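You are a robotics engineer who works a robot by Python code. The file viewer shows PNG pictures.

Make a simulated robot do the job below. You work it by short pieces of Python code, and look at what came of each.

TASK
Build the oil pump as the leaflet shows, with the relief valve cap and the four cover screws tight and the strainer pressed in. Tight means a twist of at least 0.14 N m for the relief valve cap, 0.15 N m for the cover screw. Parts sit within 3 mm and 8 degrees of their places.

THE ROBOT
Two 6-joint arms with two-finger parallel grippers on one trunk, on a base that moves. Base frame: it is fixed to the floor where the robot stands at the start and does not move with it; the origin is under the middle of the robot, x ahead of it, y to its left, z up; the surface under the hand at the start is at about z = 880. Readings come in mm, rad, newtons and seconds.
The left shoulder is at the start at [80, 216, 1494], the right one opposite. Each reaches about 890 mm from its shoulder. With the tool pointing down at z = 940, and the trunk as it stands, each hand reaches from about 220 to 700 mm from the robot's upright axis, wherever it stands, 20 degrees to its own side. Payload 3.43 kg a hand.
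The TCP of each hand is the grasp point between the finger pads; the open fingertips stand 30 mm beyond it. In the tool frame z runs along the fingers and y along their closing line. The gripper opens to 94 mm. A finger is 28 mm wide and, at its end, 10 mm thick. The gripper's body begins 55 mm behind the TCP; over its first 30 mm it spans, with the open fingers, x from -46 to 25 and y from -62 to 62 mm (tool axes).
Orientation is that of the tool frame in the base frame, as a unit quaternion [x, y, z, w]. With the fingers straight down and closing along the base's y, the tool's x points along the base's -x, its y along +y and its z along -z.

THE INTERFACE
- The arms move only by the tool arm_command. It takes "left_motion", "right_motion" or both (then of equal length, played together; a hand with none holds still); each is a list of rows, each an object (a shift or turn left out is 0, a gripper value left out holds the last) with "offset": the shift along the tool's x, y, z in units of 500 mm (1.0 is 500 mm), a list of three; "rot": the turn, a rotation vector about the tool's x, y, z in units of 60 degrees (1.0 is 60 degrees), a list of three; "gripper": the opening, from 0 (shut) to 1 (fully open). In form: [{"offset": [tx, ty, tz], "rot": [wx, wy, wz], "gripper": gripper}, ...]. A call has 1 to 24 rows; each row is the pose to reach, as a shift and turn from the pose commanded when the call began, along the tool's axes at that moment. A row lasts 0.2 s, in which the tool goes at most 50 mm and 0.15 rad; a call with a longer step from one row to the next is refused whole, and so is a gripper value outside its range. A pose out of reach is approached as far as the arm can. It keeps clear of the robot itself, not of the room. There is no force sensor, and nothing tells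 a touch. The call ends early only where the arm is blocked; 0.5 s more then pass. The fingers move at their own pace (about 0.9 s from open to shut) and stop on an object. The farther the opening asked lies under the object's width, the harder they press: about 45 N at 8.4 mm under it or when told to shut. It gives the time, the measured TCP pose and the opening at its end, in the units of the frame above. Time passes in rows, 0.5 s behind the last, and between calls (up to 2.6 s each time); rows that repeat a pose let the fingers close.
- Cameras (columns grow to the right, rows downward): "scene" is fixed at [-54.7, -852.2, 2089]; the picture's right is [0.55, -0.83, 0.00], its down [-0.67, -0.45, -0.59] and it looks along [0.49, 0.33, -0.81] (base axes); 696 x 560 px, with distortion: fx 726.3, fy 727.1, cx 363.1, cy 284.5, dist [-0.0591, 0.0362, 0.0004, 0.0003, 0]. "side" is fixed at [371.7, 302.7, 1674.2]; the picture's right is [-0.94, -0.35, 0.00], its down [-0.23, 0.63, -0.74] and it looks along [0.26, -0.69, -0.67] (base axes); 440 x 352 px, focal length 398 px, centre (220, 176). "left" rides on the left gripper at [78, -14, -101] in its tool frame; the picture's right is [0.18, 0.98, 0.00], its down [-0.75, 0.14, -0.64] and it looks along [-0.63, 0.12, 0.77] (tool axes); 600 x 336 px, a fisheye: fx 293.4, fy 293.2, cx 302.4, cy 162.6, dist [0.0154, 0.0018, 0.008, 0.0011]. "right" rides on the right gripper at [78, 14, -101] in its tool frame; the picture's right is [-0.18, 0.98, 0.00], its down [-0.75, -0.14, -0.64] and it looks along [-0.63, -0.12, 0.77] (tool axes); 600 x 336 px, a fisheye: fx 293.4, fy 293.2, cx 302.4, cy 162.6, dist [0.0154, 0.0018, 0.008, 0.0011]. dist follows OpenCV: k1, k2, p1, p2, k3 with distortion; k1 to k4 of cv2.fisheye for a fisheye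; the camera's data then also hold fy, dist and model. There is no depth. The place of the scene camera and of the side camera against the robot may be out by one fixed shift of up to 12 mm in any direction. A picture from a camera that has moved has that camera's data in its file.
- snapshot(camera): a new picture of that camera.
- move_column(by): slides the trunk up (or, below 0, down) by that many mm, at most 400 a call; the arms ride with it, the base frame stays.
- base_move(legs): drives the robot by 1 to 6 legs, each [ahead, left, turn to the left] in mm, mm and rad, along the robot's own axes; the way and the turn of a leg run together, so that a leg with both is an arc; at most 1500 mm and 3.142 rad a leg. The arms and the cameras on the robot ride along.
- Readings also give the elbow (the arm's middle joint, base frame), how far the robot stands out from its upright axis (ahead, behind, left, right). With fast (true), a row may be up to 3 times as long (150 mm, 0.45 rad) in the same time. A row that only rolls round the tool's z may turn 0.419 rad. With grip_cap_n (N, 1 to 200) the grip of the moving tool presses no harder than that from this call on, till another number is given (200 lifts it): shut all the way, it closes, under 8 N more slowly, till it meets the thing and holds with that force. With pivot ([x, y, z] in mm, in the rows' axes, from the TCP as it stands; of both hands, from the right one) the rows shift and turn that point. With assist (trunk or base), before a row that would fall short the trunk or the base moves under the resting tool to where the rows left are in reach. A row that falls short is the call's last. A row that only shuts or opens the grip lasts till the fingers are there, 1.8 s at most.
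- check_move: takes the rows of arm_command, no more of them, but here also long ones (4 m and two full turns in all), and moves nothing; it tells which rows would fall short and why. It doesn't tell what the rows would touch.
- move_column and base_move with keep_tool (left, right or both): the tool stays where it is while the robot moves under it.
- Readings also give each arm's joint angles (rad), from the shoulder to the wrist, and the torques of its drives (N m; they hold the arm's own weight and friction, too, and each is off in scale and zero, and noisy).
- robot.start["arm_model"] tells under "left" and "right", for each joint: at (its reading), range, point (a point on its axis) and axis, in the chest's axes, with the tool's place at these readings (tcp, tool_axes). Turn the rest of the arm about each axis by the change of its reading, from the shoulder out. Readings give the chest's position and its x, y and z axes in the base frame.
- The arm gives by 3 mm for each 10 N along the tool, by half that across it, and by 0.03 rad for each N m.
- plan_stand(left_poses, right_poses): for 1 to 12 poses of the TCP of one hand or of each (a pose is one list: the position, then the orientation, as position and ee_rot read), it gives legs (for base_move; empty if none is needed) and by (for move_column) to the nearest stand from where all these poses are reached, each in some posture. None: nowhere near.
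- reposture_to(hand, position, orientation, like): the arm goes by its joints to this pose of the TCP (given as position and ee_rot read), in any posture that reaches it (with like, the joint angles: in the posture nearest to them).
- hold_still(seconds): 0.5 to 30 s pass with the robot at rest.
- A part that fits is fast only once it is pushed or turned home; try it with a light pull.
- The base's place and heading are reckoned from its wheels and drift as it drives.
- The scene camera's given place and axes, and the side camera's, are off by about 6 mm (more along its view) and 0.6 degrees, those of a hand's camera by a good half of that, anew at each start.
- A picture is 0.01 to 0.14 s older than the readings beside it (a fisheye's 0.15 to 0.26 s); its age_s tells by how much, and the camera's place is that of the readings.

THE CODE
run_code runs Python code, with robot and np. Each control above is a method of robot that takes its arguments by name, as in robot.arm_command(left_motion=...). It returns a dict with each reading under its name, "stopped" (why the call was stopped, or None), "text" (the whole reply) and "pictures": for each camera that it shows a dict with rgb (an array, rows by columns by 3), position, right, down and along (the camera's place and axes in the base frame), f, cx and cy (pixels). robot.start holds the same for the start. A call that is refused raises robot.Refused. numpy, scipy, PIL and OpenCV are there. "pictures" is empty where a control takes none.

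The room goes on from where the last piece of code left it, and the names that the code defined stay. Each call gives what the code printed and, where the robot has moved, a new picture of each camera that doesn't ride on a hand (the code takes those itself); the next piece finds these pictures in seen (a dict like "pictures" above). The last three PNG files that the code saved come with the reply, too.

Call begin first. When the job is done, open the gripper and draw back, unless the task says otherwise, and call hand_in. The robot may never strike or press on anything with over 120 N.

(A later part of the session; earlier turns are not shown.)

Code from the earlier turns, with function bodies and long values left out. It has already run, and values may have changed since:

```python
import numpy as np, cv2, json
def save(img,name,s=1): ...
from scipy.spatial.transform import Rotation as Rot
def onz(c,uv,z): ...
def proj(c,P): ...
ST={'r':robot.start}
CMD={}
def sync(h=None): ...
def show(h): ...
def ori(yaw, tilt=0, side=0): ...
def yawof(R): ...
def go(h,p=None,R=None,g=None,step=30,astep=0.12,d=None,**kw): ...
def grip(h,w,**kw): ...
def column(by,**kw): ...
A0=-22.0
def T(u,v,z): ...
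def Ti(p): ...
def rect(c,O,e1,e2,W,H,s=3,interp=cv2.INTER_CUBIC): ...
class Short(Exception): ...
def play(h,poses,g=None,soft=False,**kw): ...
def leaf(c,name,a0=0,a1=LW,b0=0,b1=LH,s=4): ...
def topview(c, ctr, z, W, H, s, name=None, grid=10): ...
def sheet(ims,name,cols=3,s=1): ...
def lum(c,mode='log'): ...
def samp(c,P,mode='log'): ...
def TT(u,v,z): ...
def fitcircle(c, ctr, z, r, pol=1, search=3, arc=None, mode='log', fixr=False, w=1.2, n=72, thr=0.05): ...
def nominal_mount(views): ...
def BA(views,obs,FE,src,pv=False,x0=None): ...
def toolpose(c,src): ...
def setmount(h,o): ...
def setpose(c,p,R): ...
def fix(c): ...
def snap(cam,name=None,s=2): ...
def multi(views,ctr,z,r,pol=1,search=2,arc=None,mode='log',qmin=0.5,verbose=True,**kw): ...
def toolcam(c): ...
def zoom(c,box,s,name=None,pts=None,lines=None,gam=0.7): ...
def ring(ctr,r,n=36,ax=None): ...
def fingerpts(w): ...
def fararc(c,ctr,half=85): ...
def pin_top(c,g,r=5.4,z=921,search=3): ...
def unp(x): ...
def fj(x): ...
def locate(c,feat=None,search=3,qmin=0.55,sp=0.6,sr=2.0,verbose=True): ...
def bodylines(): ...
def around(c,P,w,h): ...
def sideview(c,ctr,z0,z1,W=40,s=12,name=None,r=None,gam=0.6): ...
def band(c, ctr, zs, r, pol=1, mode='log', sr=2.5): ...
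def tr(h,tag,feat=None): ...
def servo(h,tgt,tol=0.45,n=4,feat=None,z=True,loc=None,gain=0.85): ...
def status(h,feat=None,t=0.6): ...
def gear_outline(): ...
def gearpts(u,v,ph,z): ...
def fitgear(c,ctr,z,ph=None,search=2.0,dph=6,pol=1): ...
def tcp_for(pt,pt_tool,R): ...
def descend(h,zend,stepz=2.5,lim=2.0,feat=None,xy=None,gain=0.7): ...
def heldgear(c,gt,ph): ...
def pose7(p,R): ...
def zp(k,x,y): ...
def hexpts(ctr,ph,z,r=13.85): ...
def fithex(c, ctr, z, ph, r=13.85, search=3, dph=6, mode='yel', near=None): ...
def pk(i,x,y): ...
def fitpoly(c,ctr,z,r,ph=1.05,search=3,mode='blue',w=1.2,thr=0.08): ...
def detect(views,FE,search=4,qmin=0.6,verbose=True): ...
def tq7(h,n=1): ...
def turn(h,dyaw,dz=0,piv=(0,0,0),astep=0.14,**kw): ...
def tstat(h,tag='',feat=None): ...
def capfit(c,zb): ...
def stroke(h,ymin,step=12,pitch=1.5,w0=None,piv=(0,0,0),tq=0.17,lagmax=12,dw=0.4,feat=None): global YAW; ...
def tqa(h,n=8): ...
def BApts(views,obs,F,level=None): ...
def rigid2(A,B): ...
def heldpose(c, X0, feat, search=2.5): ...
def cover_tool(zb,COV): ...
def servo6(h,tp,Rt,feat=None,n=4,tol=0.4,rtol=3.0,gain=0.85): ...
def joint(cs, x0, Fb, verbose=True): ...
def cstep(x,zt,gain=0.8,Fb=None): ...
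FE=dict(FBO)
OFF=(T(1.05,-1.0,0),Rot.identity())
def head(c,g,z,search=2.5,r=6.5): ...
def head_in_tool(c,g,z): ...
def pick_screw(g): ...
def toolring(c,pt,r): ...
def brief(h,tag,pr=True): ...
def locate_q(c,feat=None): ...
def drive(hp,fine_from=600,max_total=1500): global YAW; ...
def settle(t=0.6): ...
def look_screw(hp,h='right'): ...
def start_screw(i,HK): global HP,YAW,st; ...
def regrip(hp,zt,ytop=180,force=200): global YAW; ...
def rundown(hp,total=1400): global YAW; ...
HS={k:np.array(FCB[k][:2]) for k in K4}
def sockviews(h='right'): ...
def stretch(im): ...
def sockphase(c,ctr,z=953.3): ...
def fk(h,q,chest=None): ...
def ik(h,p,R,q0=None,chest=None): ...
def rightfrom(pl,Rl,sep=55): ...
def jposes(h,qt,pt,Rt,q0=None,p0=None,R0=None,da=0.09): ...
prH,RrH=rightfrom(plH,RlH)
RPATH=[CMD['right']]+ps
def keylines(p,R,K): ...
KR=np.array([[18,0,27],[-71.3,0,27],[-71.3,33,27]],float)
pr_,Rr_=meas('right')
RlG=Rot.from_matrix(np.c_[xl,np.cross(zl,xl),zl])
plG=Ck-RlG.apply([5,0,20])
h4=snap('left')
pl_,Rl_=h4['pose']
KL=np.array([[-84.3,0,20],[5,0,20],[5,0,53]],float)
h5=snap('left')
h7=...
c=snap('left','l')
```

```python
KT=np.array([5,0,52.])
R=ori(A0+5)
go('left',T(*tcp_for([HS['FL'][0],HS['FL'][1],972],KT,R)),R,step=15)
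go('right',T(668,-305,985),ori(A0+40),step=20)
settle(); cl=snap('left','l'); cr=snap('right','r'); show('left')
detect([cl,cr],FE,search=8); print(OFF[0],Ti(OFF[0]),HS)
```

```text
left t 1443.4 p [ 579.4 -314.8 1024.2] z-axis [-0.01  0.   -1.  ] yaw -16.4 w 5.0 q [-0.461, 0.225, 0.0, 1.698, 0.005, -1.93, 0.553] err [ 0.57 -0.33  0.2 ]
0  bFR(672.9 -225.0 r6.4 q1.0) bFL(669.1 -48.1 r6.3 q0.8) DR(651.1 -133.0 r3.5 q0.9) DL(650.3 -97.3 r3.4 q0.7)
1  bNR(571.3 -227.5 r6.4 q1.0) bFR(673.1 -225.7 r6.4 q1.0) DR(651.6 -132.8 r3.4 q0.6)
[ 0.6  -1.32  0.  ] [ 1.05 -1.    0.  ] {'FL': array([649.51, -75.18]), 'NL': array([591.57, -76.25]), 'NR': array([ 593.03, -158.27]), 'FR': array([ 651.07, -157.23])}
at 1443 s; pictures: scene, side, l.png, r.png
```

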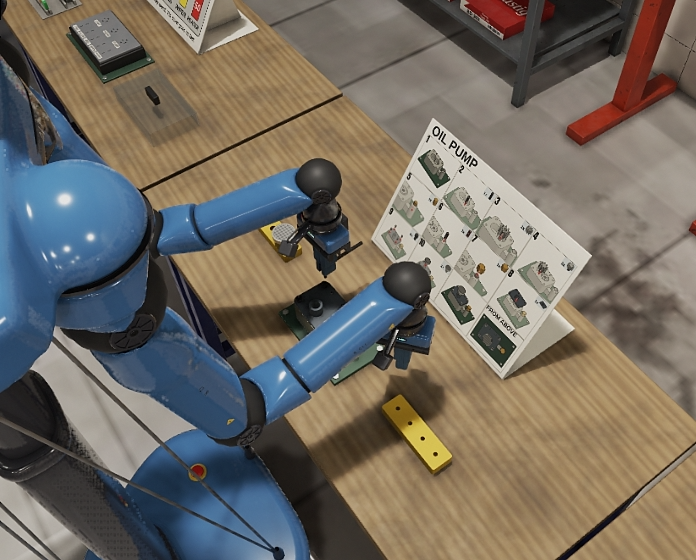

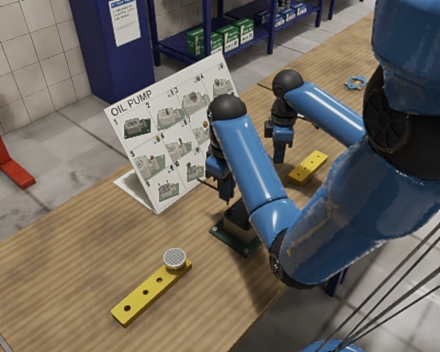

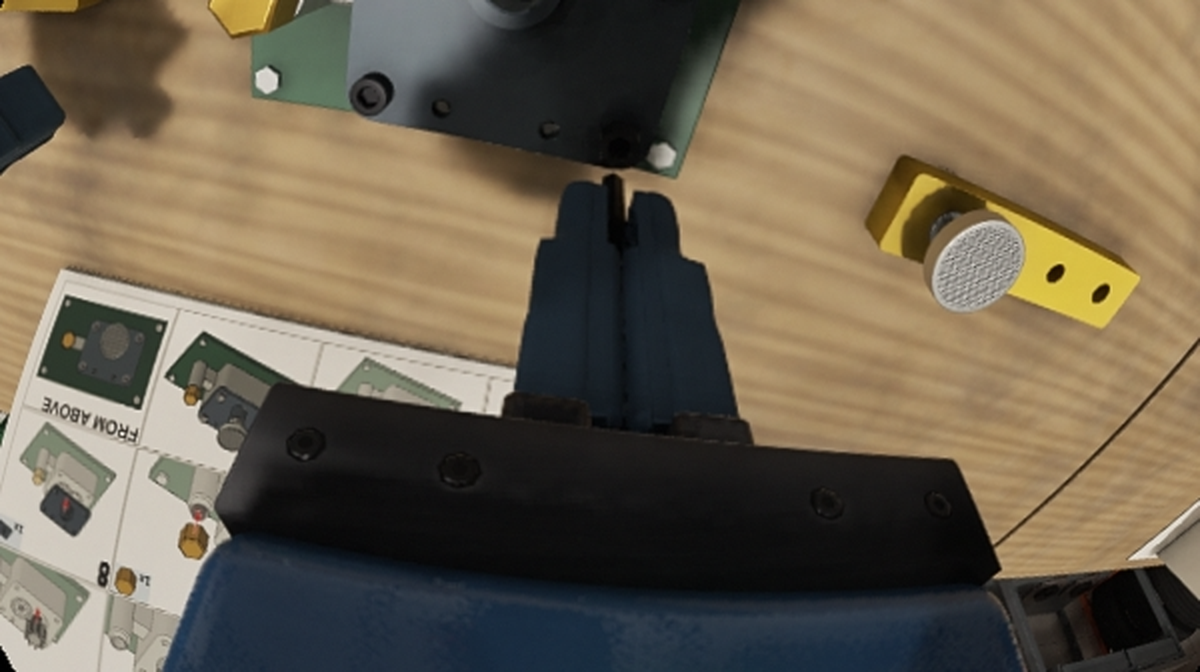

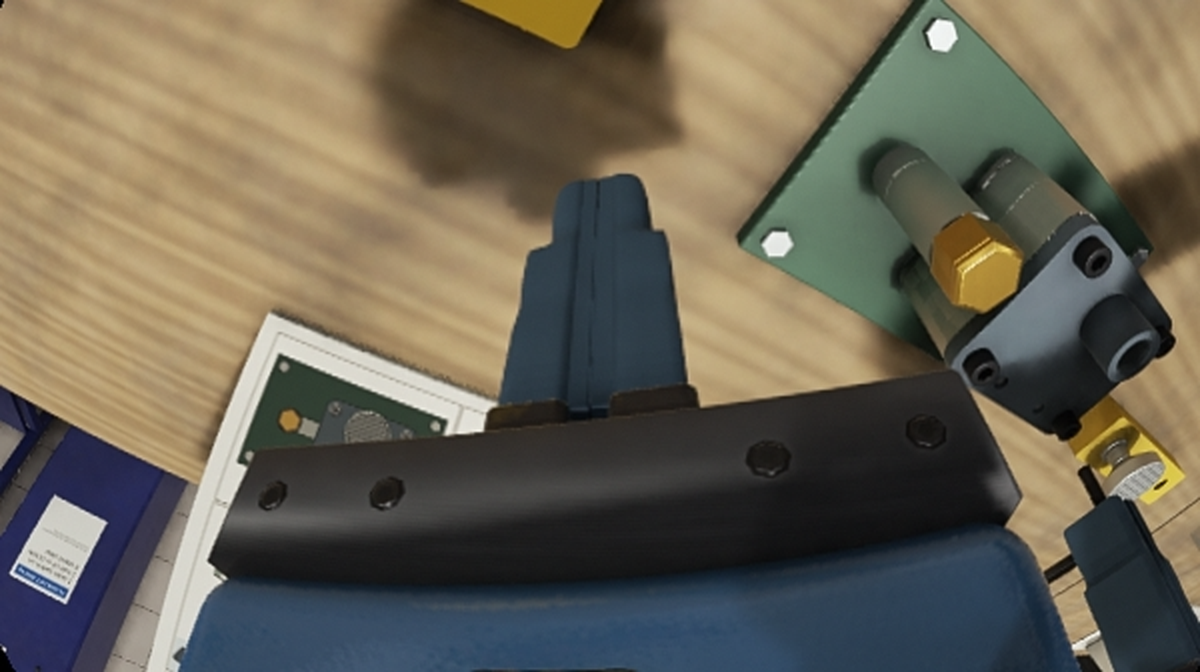

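```python
OFF=(T(1.35,-1.2,0),Rot.identity())
locate(cl); locate(cr)
def hexlines(p,R,tip,af=5.9,L=22):
    r=af/np.sqrt(3); an=np.radians(np.arange(0,361,60)); ring_=np.c_[tip[0]+r*np.cos(an),tip[1]+r*np.sin(an),np.full(7,tip[2])]
    out=[np.linspace(ring_[i],ring_[i+1],5) for i in range(6)]
    out+=[np.linspace(ring_[i],ring_[i]-[0,0,L],14) for i in range(6)]
    return [p+R.apply(o) for o in out]
def headlines(n):
    an=np.linspace(0,2*np.pi,40); return [TT(HS[n][0]+6.5*np.cos(an),HS[n][1]+6.5*np.sin(an),953.3)]
a=zoom(h7,(286,72,326,112),16,lines=hexlines(*h7['pose'],KT),gam=0.6)
b=zoom(cl,(286,60,326,100),16,lines=hexlines(*cl['pose'],KT)+headlines('FL'),gam=0.4)
uv=proj(cr,cl['pose'][0]+cl['pose'][1].apply([5,0,58]))
d=zoom(cr,(uv[0]-26,uv[1]-27,uv[0]+27,uv[1]+26),12,lines=hexlines(*cl['pose'],KT)+headlines('FL'),gam=0.6)
sheet([a,b,d],'kz',3)
```

```text
locate left ['bFR', 'bFL', 'DR', 'DL'] corr [-0.04  0.38  1.52 -0.03 -0.04 -3.73] res 0.10 tcp [ 656.76  -76.35 1025.81]
locate right ['bNR', 'bFR', 'DR'] corr [-0.31  0.15  0.02  0.07 -0.19  0.94] res 0.10 tcp [ 670.17 -305.33  985.16]
at 1443 s; pictures: kz.png
```

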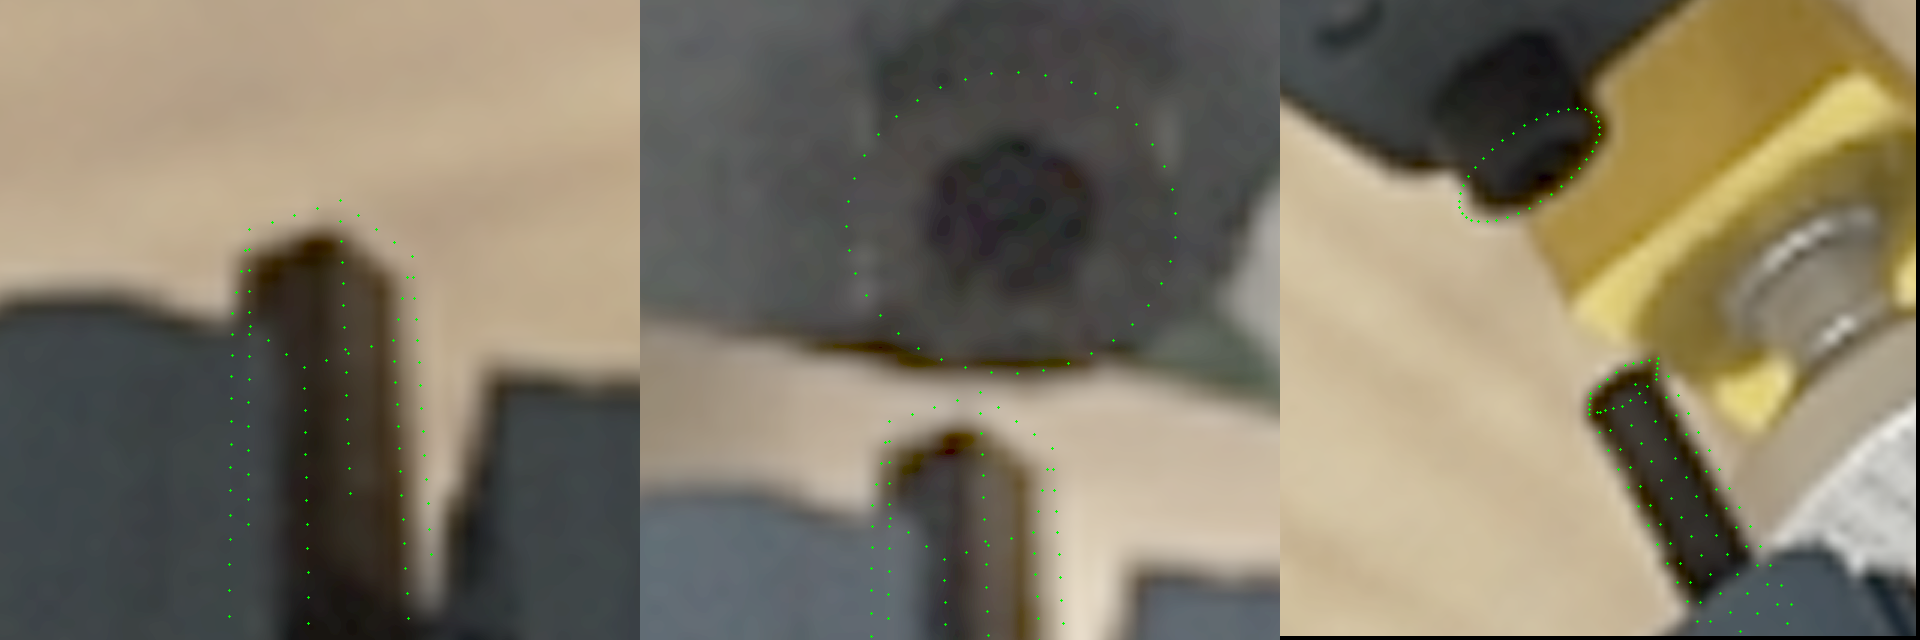

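```python
KT=np.array([4.35,-0.3,52.2])
def tipof(c): return Ti(c['pose'][0]+c['pose'][1].apply(KT))
def kstat(n,tag='',t=0.6,verbose=True):
    settle(t); c=locate(snap('left'),verbose=False); tp=tipof(c); r=ST['r']
    c['e']=tp-np.r_[HS[n],953.3]
    cm=Ti(CMD['left'][0]+CMD['left'][1].apply(KT))-np.r_[HS[n],953.3]
    # where the tip's ray meets the head's top plane
    c['e2']=Ti(onz(c,proj(c,T(*tp)),953.3))[:2]-HS[n]
    if verbose: print(tag,'n',c['n'],'yaw %.1f'%(yawof(c['pose'][1])-A0),'tip-head',c['e'],'ray',c['e2'],'true-cmd',c['e']-cm,'meas z %.1f'%(r['left_position'][2]-CMD['left'][0][2]),'w',r['left_width'],'tq',np.array(r['left_joint torques'])[[1,3,4,5,6]])
    return c
def kservo(n,z,tol=0.35,it=5):
    for i in range(it):
        c=kstat(n,'servo'); e=c['e']-[0,0,z]
        if c['n']<2 or (np.hypot(*e[:2])<tol and abs(e[2])<1.0) or i==it-1: return c
        go('left',d=T(*(-e*0.85)),step=4)
def kviews(n,c,name='kz'):
    cr=locate(snap('right'),verbose=False); P=T(*HS[n],953.3)
    uv=proj(c,P); a=zoom(c,(uv[0]-20,uv[1]-20,uv[0]+20,uv[1]+20),16,gam=0.4)
    b=zoom(c,(uv[0]-20,uv[1]-20,uv[0]+20,uv[1]+20),16,lines=hexlines(*c['pose'],KT,6)+headlines(n),gam=0.4)
    d=sideview(cr,HS[n],940,980,40,16,r=6.5,gam=0.45)
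    sheet([a,b,d],name,3); return cr
c=kservo('FL',3.0); cr=kviews('FL',c)
```

```text
servo n 4 yaw 5.3 tip-head [ 2.54 -1.93 20.37] ray [11.88  0.95] true-cmd [ 1.87 -1.69  1.87] meas z 0.2 w 5.0 tq [12.18  6.81 -0.14  0.05  0.06]
servo n 3 yaw 5.4 tip-head [-1.68  0.49  3.35] ray [-0.16  0.97] true-cmd [-0.2  -0.91 -0.39] meas z -0.8 w 5.0 tq [11.44  6.64 -0.18  0.03  0.12]
servo n 3 yaw 5.4 tip-head [-0.03 -0.89  3.79] ray [ 1.69 -0.36] true-cmd [ 0.02 -1.88  0.35] meas z -0.5 w 5.0 tq [11.58  6.62 -0.19  0.11 -0.01]
servo n 4 yaw 5.3 tip-head [ 0.77 -0.03  3.45] ray [2.34 0.45] true-cmd [ 0.79 -1.78  0.68] meas z 1.2 w 5.0 tq [12.12  6.66 -0.24  0.1  -0.06]
servo n 4 yaw 5.3 tip-head [-0.01  0.59  3.03] ray [1.38 1.02] true-cmd [ 0.67 -1.18  0.64] meas z -0.2 w 5.0 tq [11.96  7.06 -0.17  0.05 -0.05]
at 1449 s; pictures: scene, side, kz.png
```

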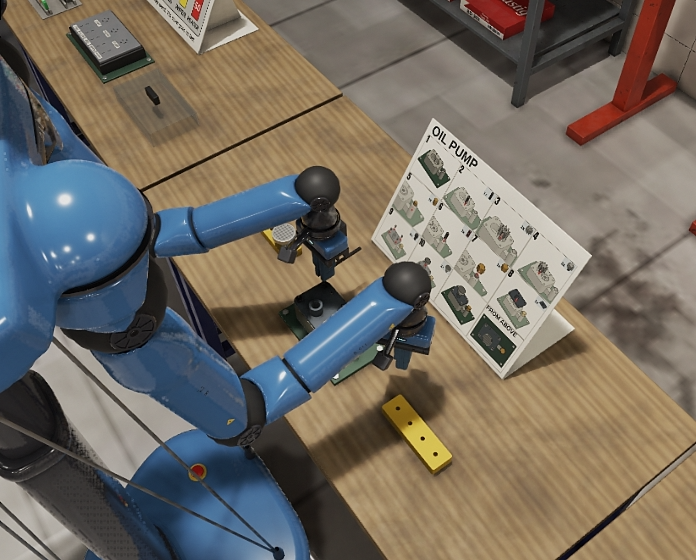

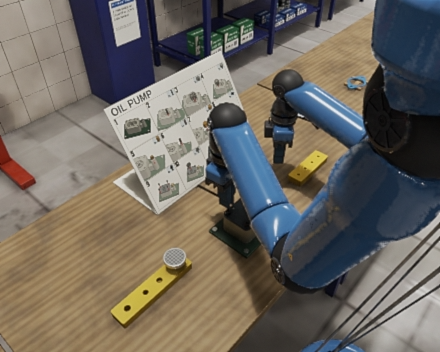

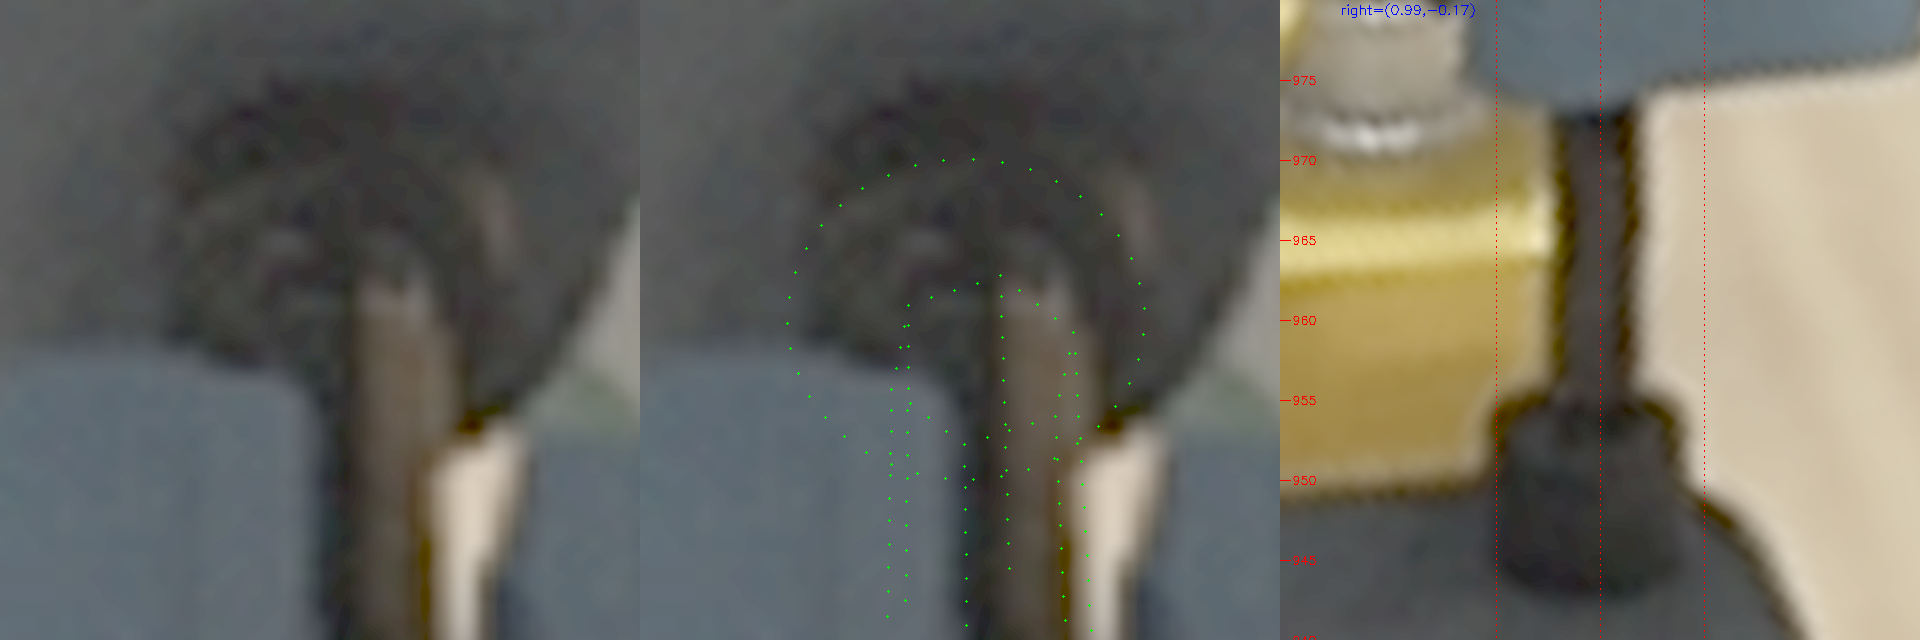

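```python
go('left',d=T(-0.35,-0.45,-1.2),step=2); c=kstat('FL')
b0=(c['e']-(Ti(CMD['left'][0]+CMD['left'][1].apply(KT))-np.r_[HS['FL'],953.3]))[2]
for i in range(5):
    go('left',d=[0,0,-1.5],step=1.5,soft=True); c=kstat('FL')
    b=(c['e']-(Ti(CMD['left'][0]+CMD['left'][1].apply(KT))-np.r_[HS['FL'],953.3]))[2]
    if b-b0>2.0: break
cr=kviews('FL',c)
```

```text
n 3 yaw 5.4 tip-head [-0.5  -0.29  2.88] ray [0.81 0.12] true-cmd [ 0.53 -1.61  1.69] meas z 0.3 w 5.0 tq [11.53  6.63 -0.23  0.07 -0.02]
 n 3 yaw 5.4 tip-head [0.1  0.36 1.32] ray [0.7  0.55] true-cmd [ 1.13 -0.96  1.63] meas z 0.4 w 5.0 tq [11.05  6.59 -0.45  0.12  0.05]
 n 3 yaw 5.4 tip-head [0.12 0.36 1.25] ray [0.69 0.54] true-cmd [ 1.15 -0.96  3.06] meas z 1.9 w 5.0 tq [10.87  5.45 -0.18  0.21  0.02]
 n 3 yaw 5.4 tip-head [0.24 0.23 0.91] ray [0.65 0.36] true-cmd [ 1.27 -1.09  4.22] meas z 3.4 w 5.0 tq [ 9.8   4.93  0.26  0.2  -0.07]
at 1453 s; pictures: scene, side, kz.png
```

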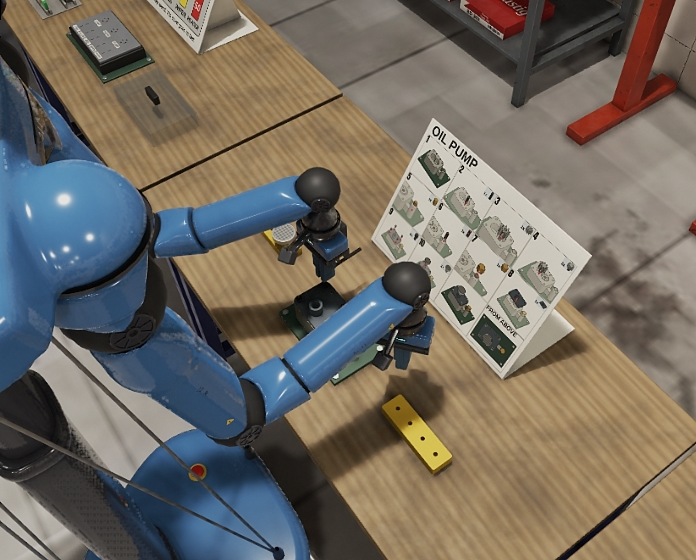

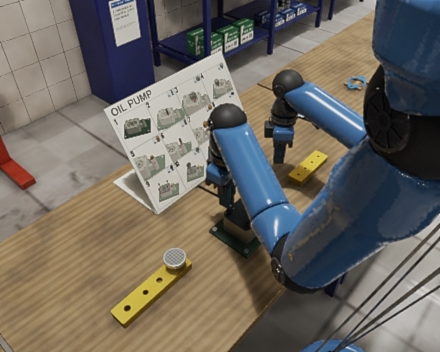

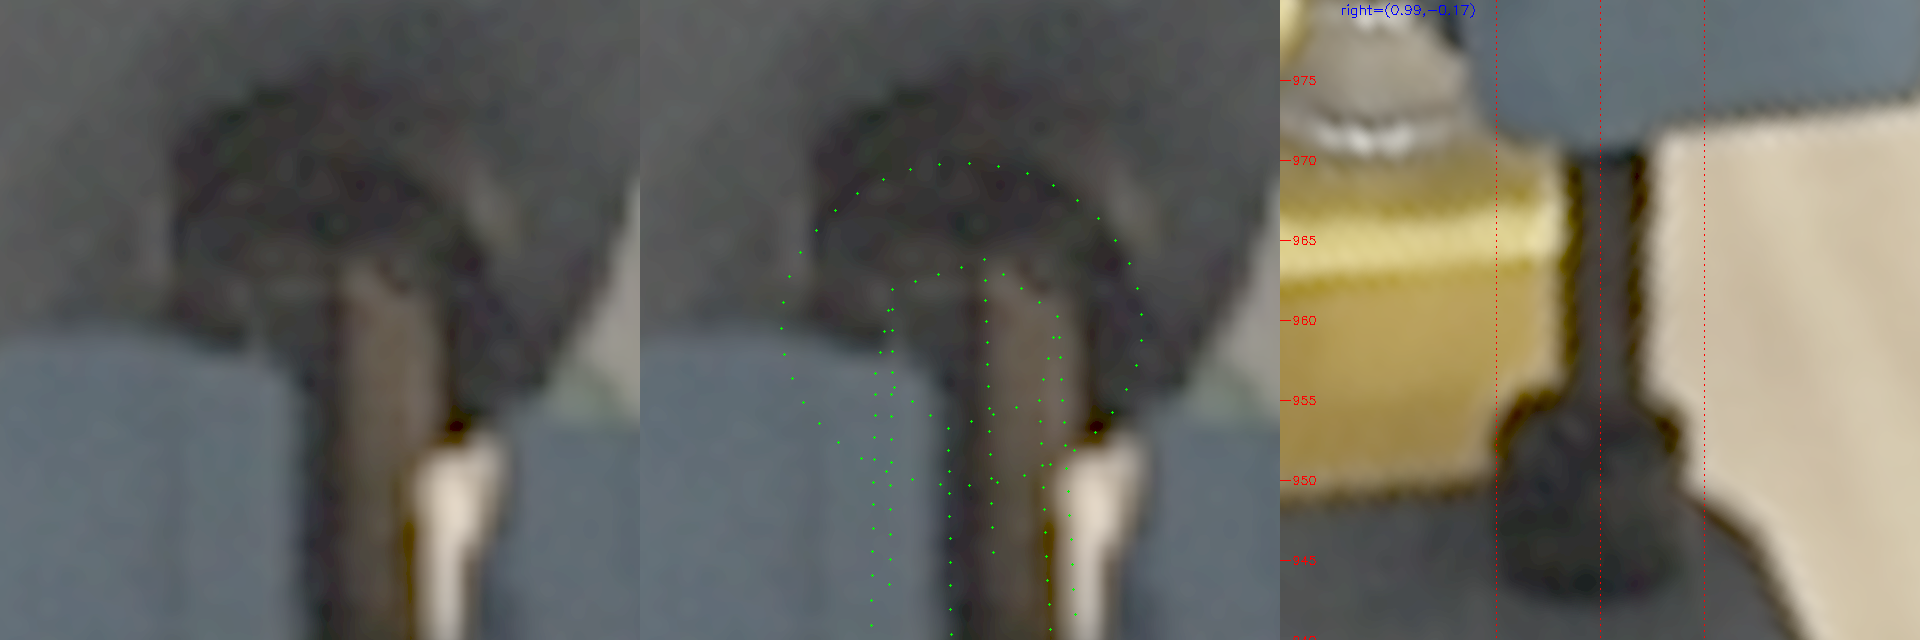

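```python
KT=np.array([3.85,-0.25,53.2])
go('left',d=[0,0,0.8],soft=True); c=kstat('FL')
for i in range(6):
    e=c['e2']; dd=-e/np.linalg.norm(e)*0.4
    go('left',d=T(dd[0],dd[1],0),soft=True); c=kstat('FL')
    if c['e'][2]<-1.2 or np.linalg.norm(c['e2'])<0.15: break
cr=kviews('FL',c)
```

```text
n 3 yaw 5.4 tip-head [0.69 0.23 0.06] ray [0.71 0.24] true-cmd [ 1.22 -1.18  3.57] meas z 2.6 w 5.0 tq [ 9.29  5.01  0.21  0.14 -0.02]
 n 3 yaw 5.4 tip-head [ 0.66  0.04 -0.14] ray [0.6  0.02] true-cmd [ 1.57 -1.25  3.37] meas z 2.6 w 5.0 tq [ 9.2   5.14  0.21 -0.32  0.06]
 n 3 yaw 5.4 tip-head [ 0.63 -0.06 -0.22] ray [ 0.53 -0.09] true-cmd [ 1.95 -1.34  3.29] meas z 2.7 w 5.0 tq [10.67  6.13 -0.35  0.22 -0.04]
 n 3 yaw 5.4 tip-head [-0.27 -0.1  -0.65] ray [-0.57 -0.2 ] true-cmd [ 1.43 -1.45  2.86] meas z 2.4 w 5.0 tq [10.13  4.94 -0.05  0.02  0.07]
 n 3 yaw 5.4 tip-head [-0.3  -0.09 -0.65] ray [-0.6  -0.18] true-cmd [ 1.03 -1.56  2.86] meas z 2.4 w 5.0 tq [ 9.91  5.24 -0.11  0.    0.01]
 n 3 yaw 5.4 tip-head [-0.33 -0.06 -0.48] ray [-0.55 -0.12] true-cmd [ 0.62 -1.64  3.03] meas z 2.4 w 5.0 tq [10.58  5.71  0.02  0.07  0.06]
 n 3 yaw 5.4 tip-head [-0.17 -0.15 -0.84] ray [-0.56 -0.27] true-cmd [ 0.39 -1.83  2.67] meas z 2.4 w 5.0 tq [10.83  5.61 -0.24  0.09 -0.06]
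at 1459 s; pictures: scene, side, kz.png
```

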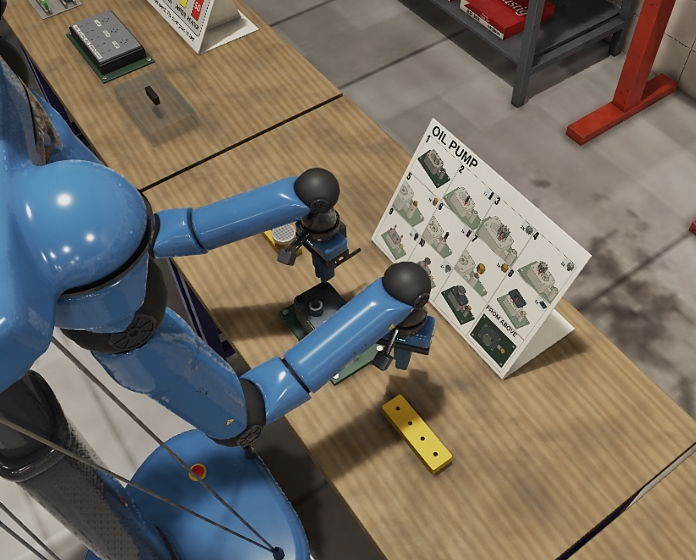

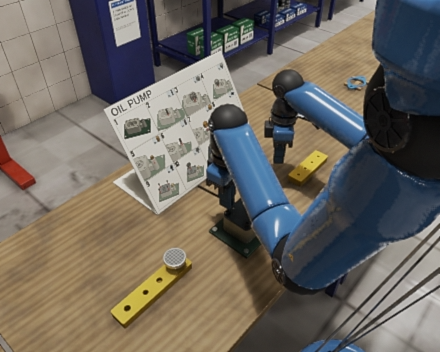

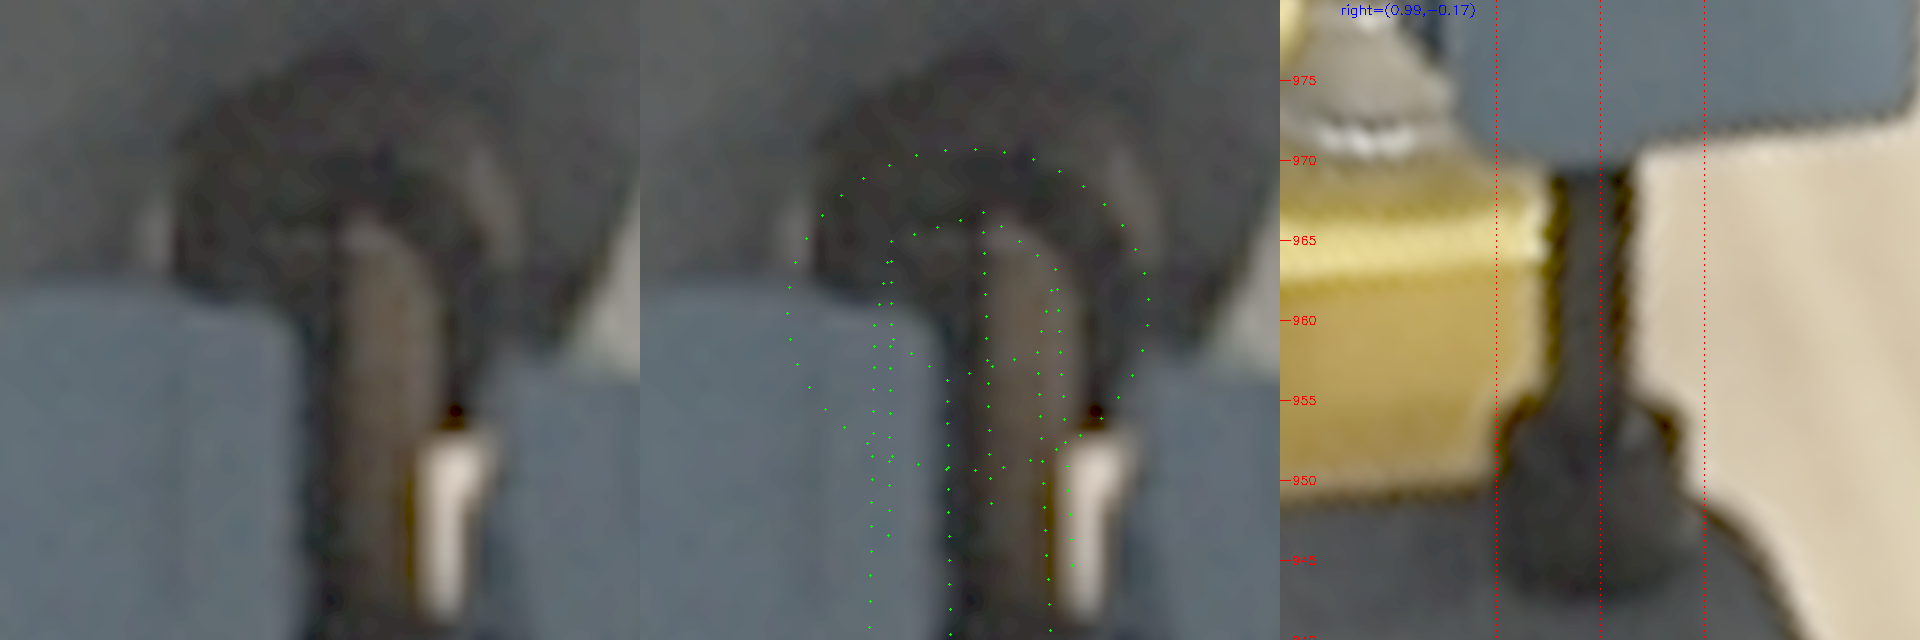

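```python
go('left',d=[0,0,-1.0],soft=True); c=kstat('FL')
for dy in (4,4,-4,-4,-4,-4):
    turn('left',dy,piv=KT); c=kstat('FL','%+d'%dy)
    if c['e'][2]<-2.2: break
cr=kviews('FL',c)
```

```text
n 3 yaw 5.4 tip-head [-0.04 -0.16 -3.4 ] ray [-1.59 -0.64] true-cmd [ 0.52 -1.84  1.11] meas z 1.0 w 5.0 tq [11.74  6.72 -0.33  0.23 -0.03]
+4 n 3 yaw 8.9 tip-head [-0.17 -0.1  -3.35] ray [-1.67 -0.66] true-cmd [ 0.39 -1.78  1.16] meas z 0.9 w 5.0 tq [12.08  6.59 -0.68  0.29 -0.07]
at 1461 s; pictures: scene, side, kz.png
```

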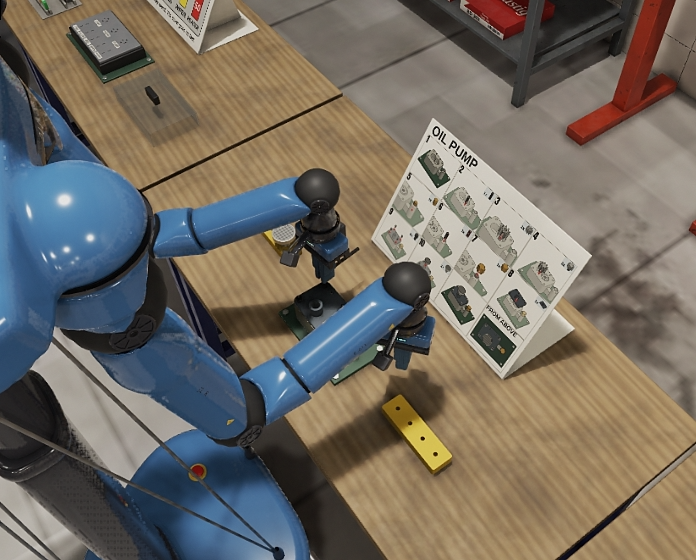

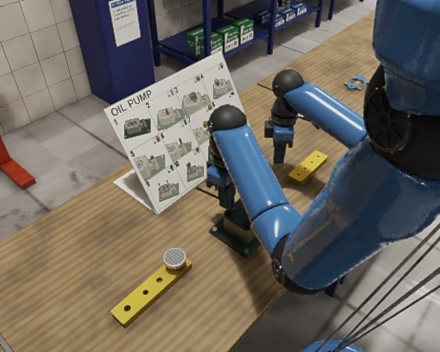

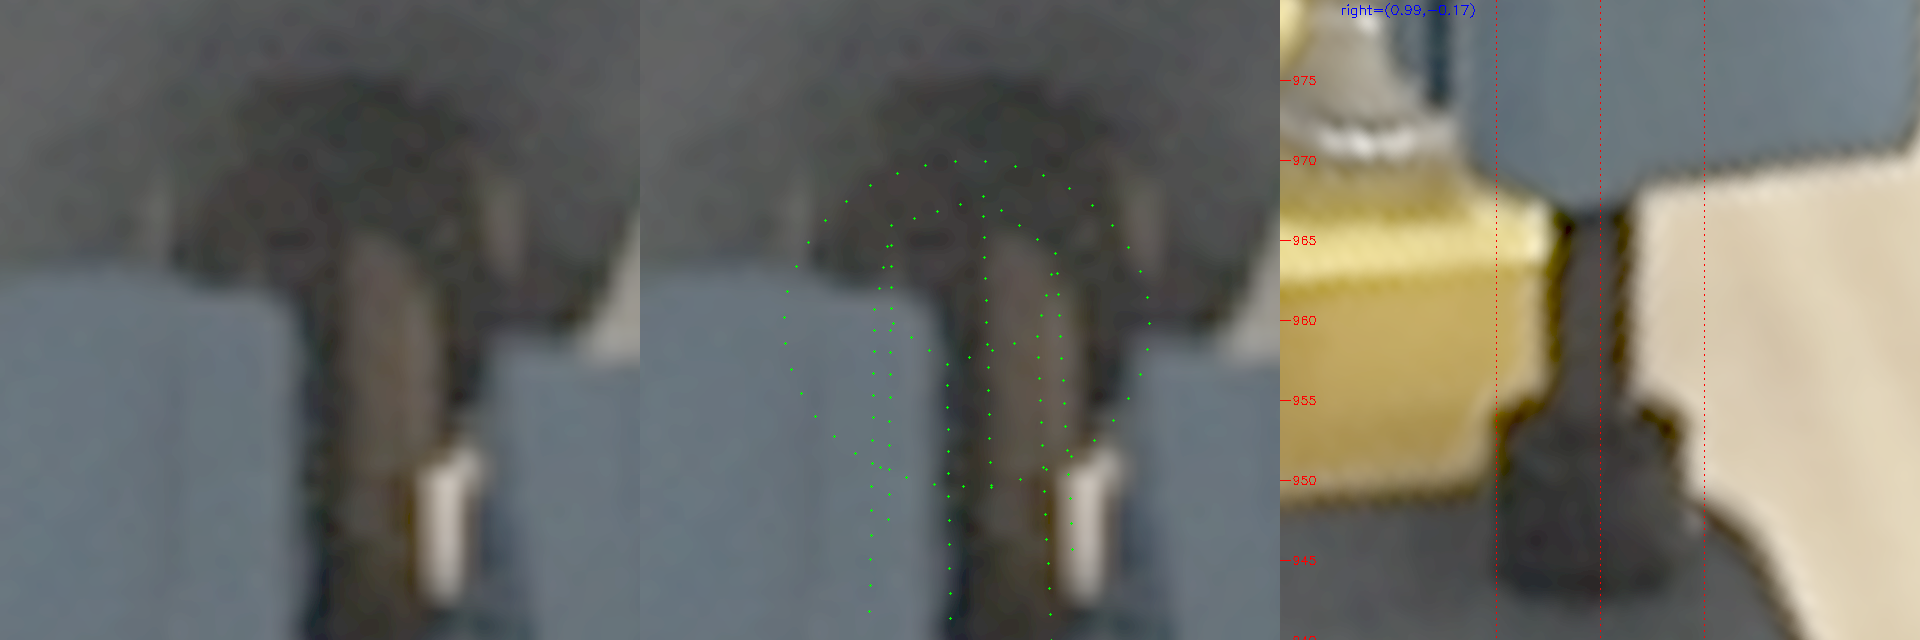

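```python
for i in range(2):
    go('left',d=[0,0,-1.5],step=1.5,soft=True); c=kstat('FL')
    if ST['r']['left_position'][2]-CMD['left'][0][2]>2.0: break
def ktight(n,steps,dy=-3,stop=0.2,na=5):
    log=[]
    for i in range(steps):
        turn('left',dy,dz=dy*1.25/360,piv=KT); v=tqa('left',na); c=kstat(n,verbose=False,t=0.5); r=ST['r']
        v=np.r_[v,r['left_joint torques'][6]]
        lag=np.degrees(Ti((c['pose'][1]*CMD['left'][1].inv()).as_rotvec())[2])
        print('cmd yaw %.1f lag %.2f tq %.3f (sd %.3f) w %.1f'%(yawof(CMD['left'][1])-A0,lag,v.mean(),v.std(),r['left_width']),'tip',c['e'],'n',c['n'],'q7',r['left_joint angles'][6])
        log.append(v.mean())
        if -v.mean()>stop or r['left_width']>6.2 or c['e'][2]>-2: break
    return c,log
print('base tq',tqa('left',6).mean())
c,log=ktight('FL',12)
cr=kviews('FL',c)
```

```text
n 3 yaw 8.9 tip-head [-0.09 -0.08 -3.66] ray [-1.72 -0.68] true-cmd [ 0.47 -1.75  2.35] meas z 2.2 w 5.0 tq [11.43  5.97 -0.85  0.45 -0.06]
base tq -1.1564823173178713e-18
cmd yaw 6.0 lag 0.27 tq 0.037 (sd 0.056) w 5.0 tip [-0.06 -0.03 -4.17] n 3 q7 0.567
cmd yaw 3.0 lag 0.16 tq -0.007 (sd 0.033) w 5.0 tip [-0.08  0.14 -4.39] n 3 q7 0.515
cmd yaw 0.0 lag 0.05 tq 0.017 (sd 0.031) w 5.0 tip [-0.2   0.2  -4.33] n 4 q7 0.461
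cmd yaw -3.0 lag 0.38 tq 0.002 (sd 0.033) w 5.0 tip [-0.18  0.11 -4.41] n 4 q7 0.414
cmd yaw -6.0 lag 0.38 tq 0.020 (sd 0.019) w 5.0 tip [-0.12  0.22 -4.38] n 4 q7 0.361
cmd yaw -9.0 lag 0.44 tq 0.002 (sd 0.022) w 5.0 tip [-0.19  0.14 -4.51] n 4 q7 0.312
cmd yaw -12.0 lag 0.45 tq 0.000 (sd 0.039) w 5.0 tip [-0.09  0.07 -4.74] n 4 q7 0.258
cmd yaw -15.0 lag 0.47 tq 0.017 (sd 0.053) w 5.0 tip [-0.24  0.11 -4.77] n 4 q7 0.208
cmd yaw -18.0 lag 0.44 tq -0.003 (sd 0.036) w 5.0 tip [-0.08  0.21 -4.71] n 5 q7 0.155
cmd yaw -21.0 lag 0.45 tq 0.028 (sd 0.048) w 5.0 tip [ 0.04  0.07 -4.91] n 4 q7 0.105
cmd yaw -24.0 lag 0.49 tq 0.023 (sd 0.033) w 5.0 tip [-0.07  0.05 -5.03] n 5 q7 0.054
cmd yaw -27.0 lag 0.49 tq -0.030 (sd 0.057) w 5.0 tip [-0.12  0.02 -4.84] n 5 q7 0.0
at 1508 s; pictures: scene, side, kz.png
```

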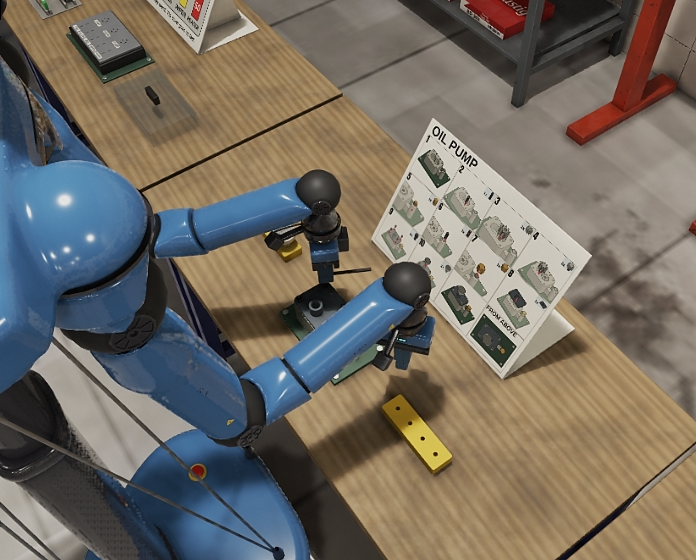

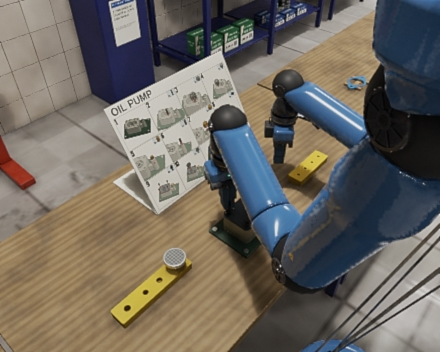

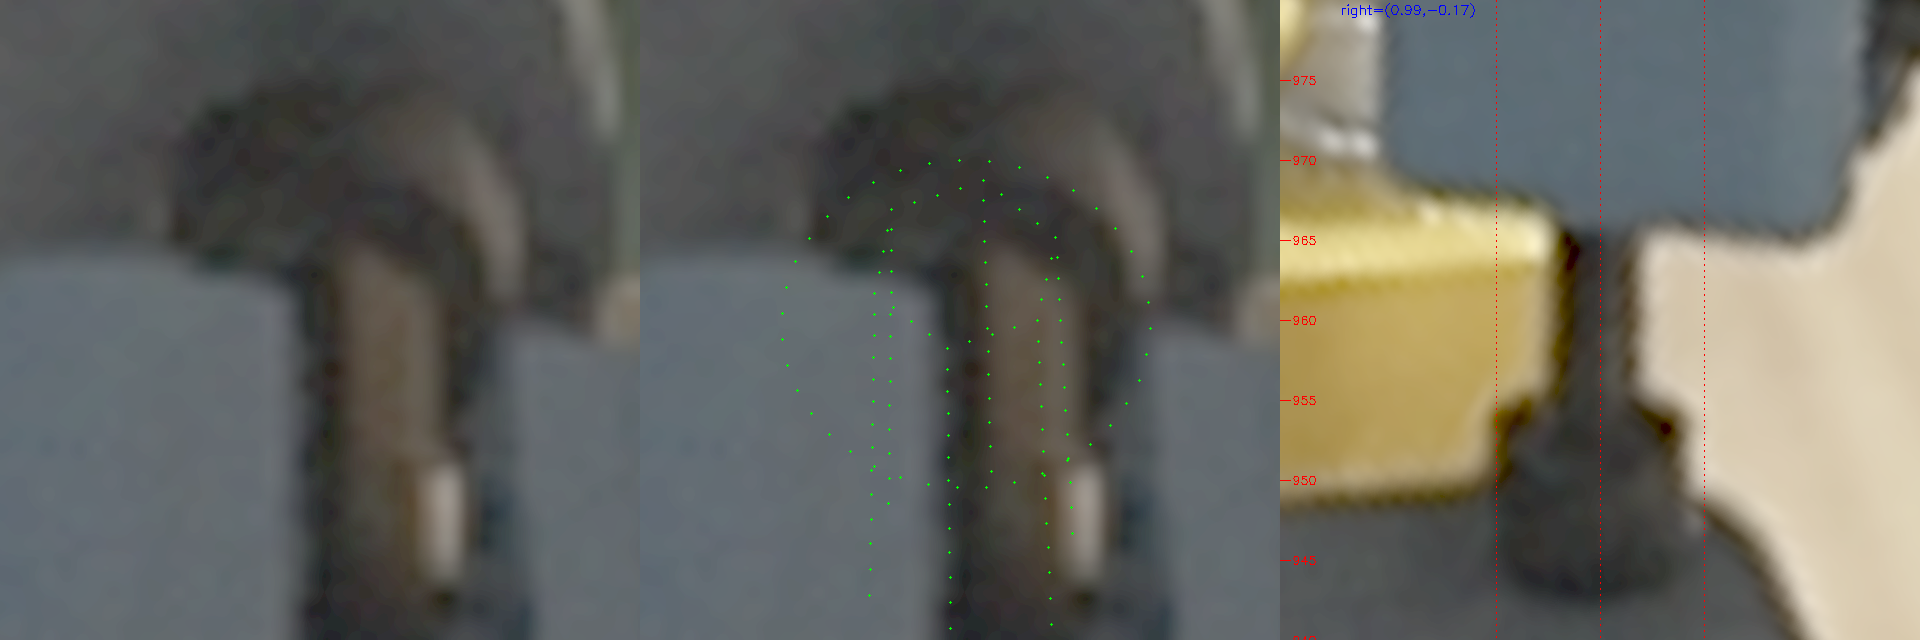

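```python
c,log=ktight('FL',16,dy=-6,stop=0.12,na=3)
cr=kviews('FL',c)
```

```text
cmd yaw -33.0 lag 0.24 tq 0.020 (sd 0.031) w 5.0 tip [-0.03  0.11 -5.14] n 4 q7 -0.108
cmd yaw -39.0 lag 0.19 tq 0.015 (sd 0.046) w 5.0 tip [-0.15  0.09 -4.9 ] n 4 q7 -0.211
cmd yaw -45.0 lag 0.52 tq -0.005 (sd 0.030) w 5.0 tip [-0.12  0.03 -5.01] n 4 q7 -0.309
cmd yaw -51.0 lag 0.32 tq -0.042 (sd 0.015) w 5.0 tip [-0.03 -0.07 -5.04] n 3 q7 -0.419
cmd yaw -57.0 lag 0.52 tq -0.050 (sd 0.033) w 5.0 tip [-0.21 -0.04 -4.79] n 4 q7 -0.517
cmd yaw -63.0 lag 0.37 tq -0.073 (sd 0.038) w 5.0 tip [-0.04 -0.03 -5.4 ] n 2 q7 -0.623
cmd yaw -69.0 lag 0.58 tq -0.055 (sd 0.029) w 5.0 tip [-0.18 -0.04 -5.17] n 2 q7 -0.724
locate: too few ['bFL']
cmd yaw -75.0 lag 0.56 tq -0.160 (sd 0.031) w 5.0 tip [ 0.28 -0.62 -5.89] n 1 q7 -0.831
at 1528 s; pictures: scene, side, kz.png
```

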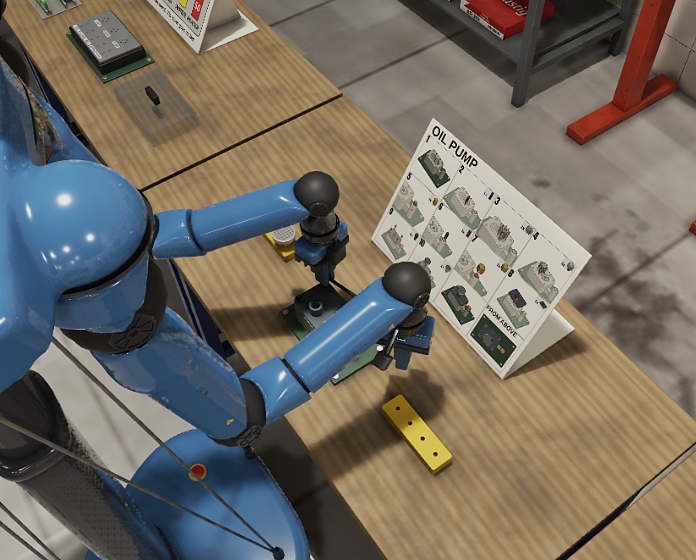

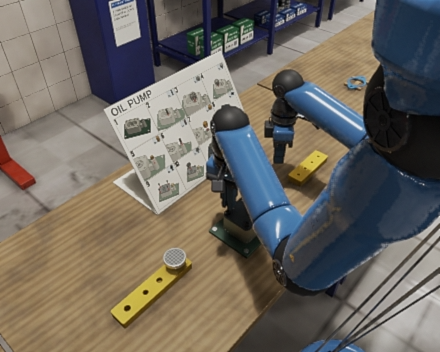

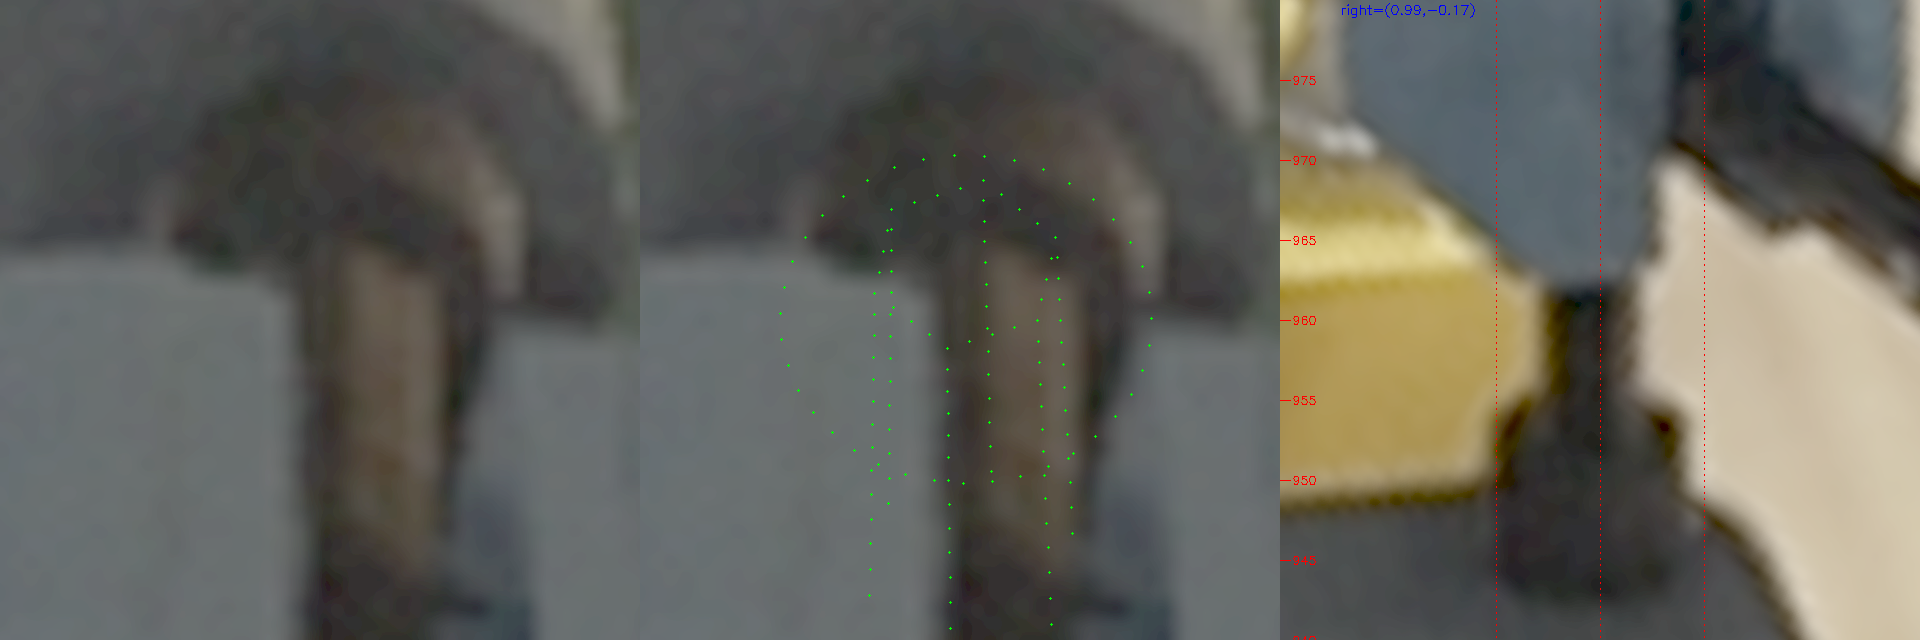

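```python
v=tqa('left',8); print('hold',v.mean())
c,log=ktight('FL',10,dy=-3,stop=0.27,na=6)
v=tqa('left',10); print('hold',v.mean(),v.std(), ST['r']['left_joint torques'])
cr=kviews('FL',c)
```

```text
hold -0.08125
cmd yaw -78.0 lag 0.51 tq -0.091 (sd 0.044) w 5.0 tip [ 0.05 -0.02 -5.62] n 2 q7 -0.88
locate: too few ['bFL']
cmd yaw -81.0 lag 0.89 tq -0.189 (sd 0.032) w 5.0 tip [-0.33 -0.72 -5.88] n 1 q7 -0.929
locate: too few ['bFL']
cmd yaw -84.0 lag 0.45 tq -0.123 (sd 0.061) w 5.0 tip [-0.02 -0.88 -6.16] n 1 q7 -0.99
cmd yaw -87.0 lag 0.44 tq -0.216 (sd 0.051) w 5.0 tip [-0.32  0.19 -5.07] n 2 q7 -1.042
cmd yaw -90.0 lag 0.66 tq -0.170 (sd 0.039) w 5.0 tip [-0.15  0.17 -5.11] n 2 q7 -1.089
cmd yaw -93.0 lag 0.47 tq -0.176 (sd 0.067) w 5.0 tip [-0.23  0.3  -4.8 ] n 2 q7 -1.145
cmd yaw -96.0 lag 0.66 tq -0.210 (sd 0.090) w 5.0 tip [-0.23  0.09 -5.13] n 2 q7 -1.194
cmd yaw -99.0 lag 0.84 tq -0.234 (sd 0.046) w 5.0 tip [-0.2   0.25 -4.97] n 2 q7 -1.243
cmd yaw -102.0 lag 0.61 tq -0.211 (sd 0.063) w 5.0 tip [-0.31  0.23 -4.9 ] n 2 q7 -1.3
cmd yaw -105.0 lag 0.89 tq -0.161 (sd 0.071) w 5.0 tip [-0.18  0.35 -4.95] n 2 q7 -1.347
hold -0.17200000000000001 0.0448998886412873 [0.48, 13.37, 1.88, 7.41, -1.21, 1.02, -0.12]
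at 1578 s; pictures: scene, side, kz.png
```

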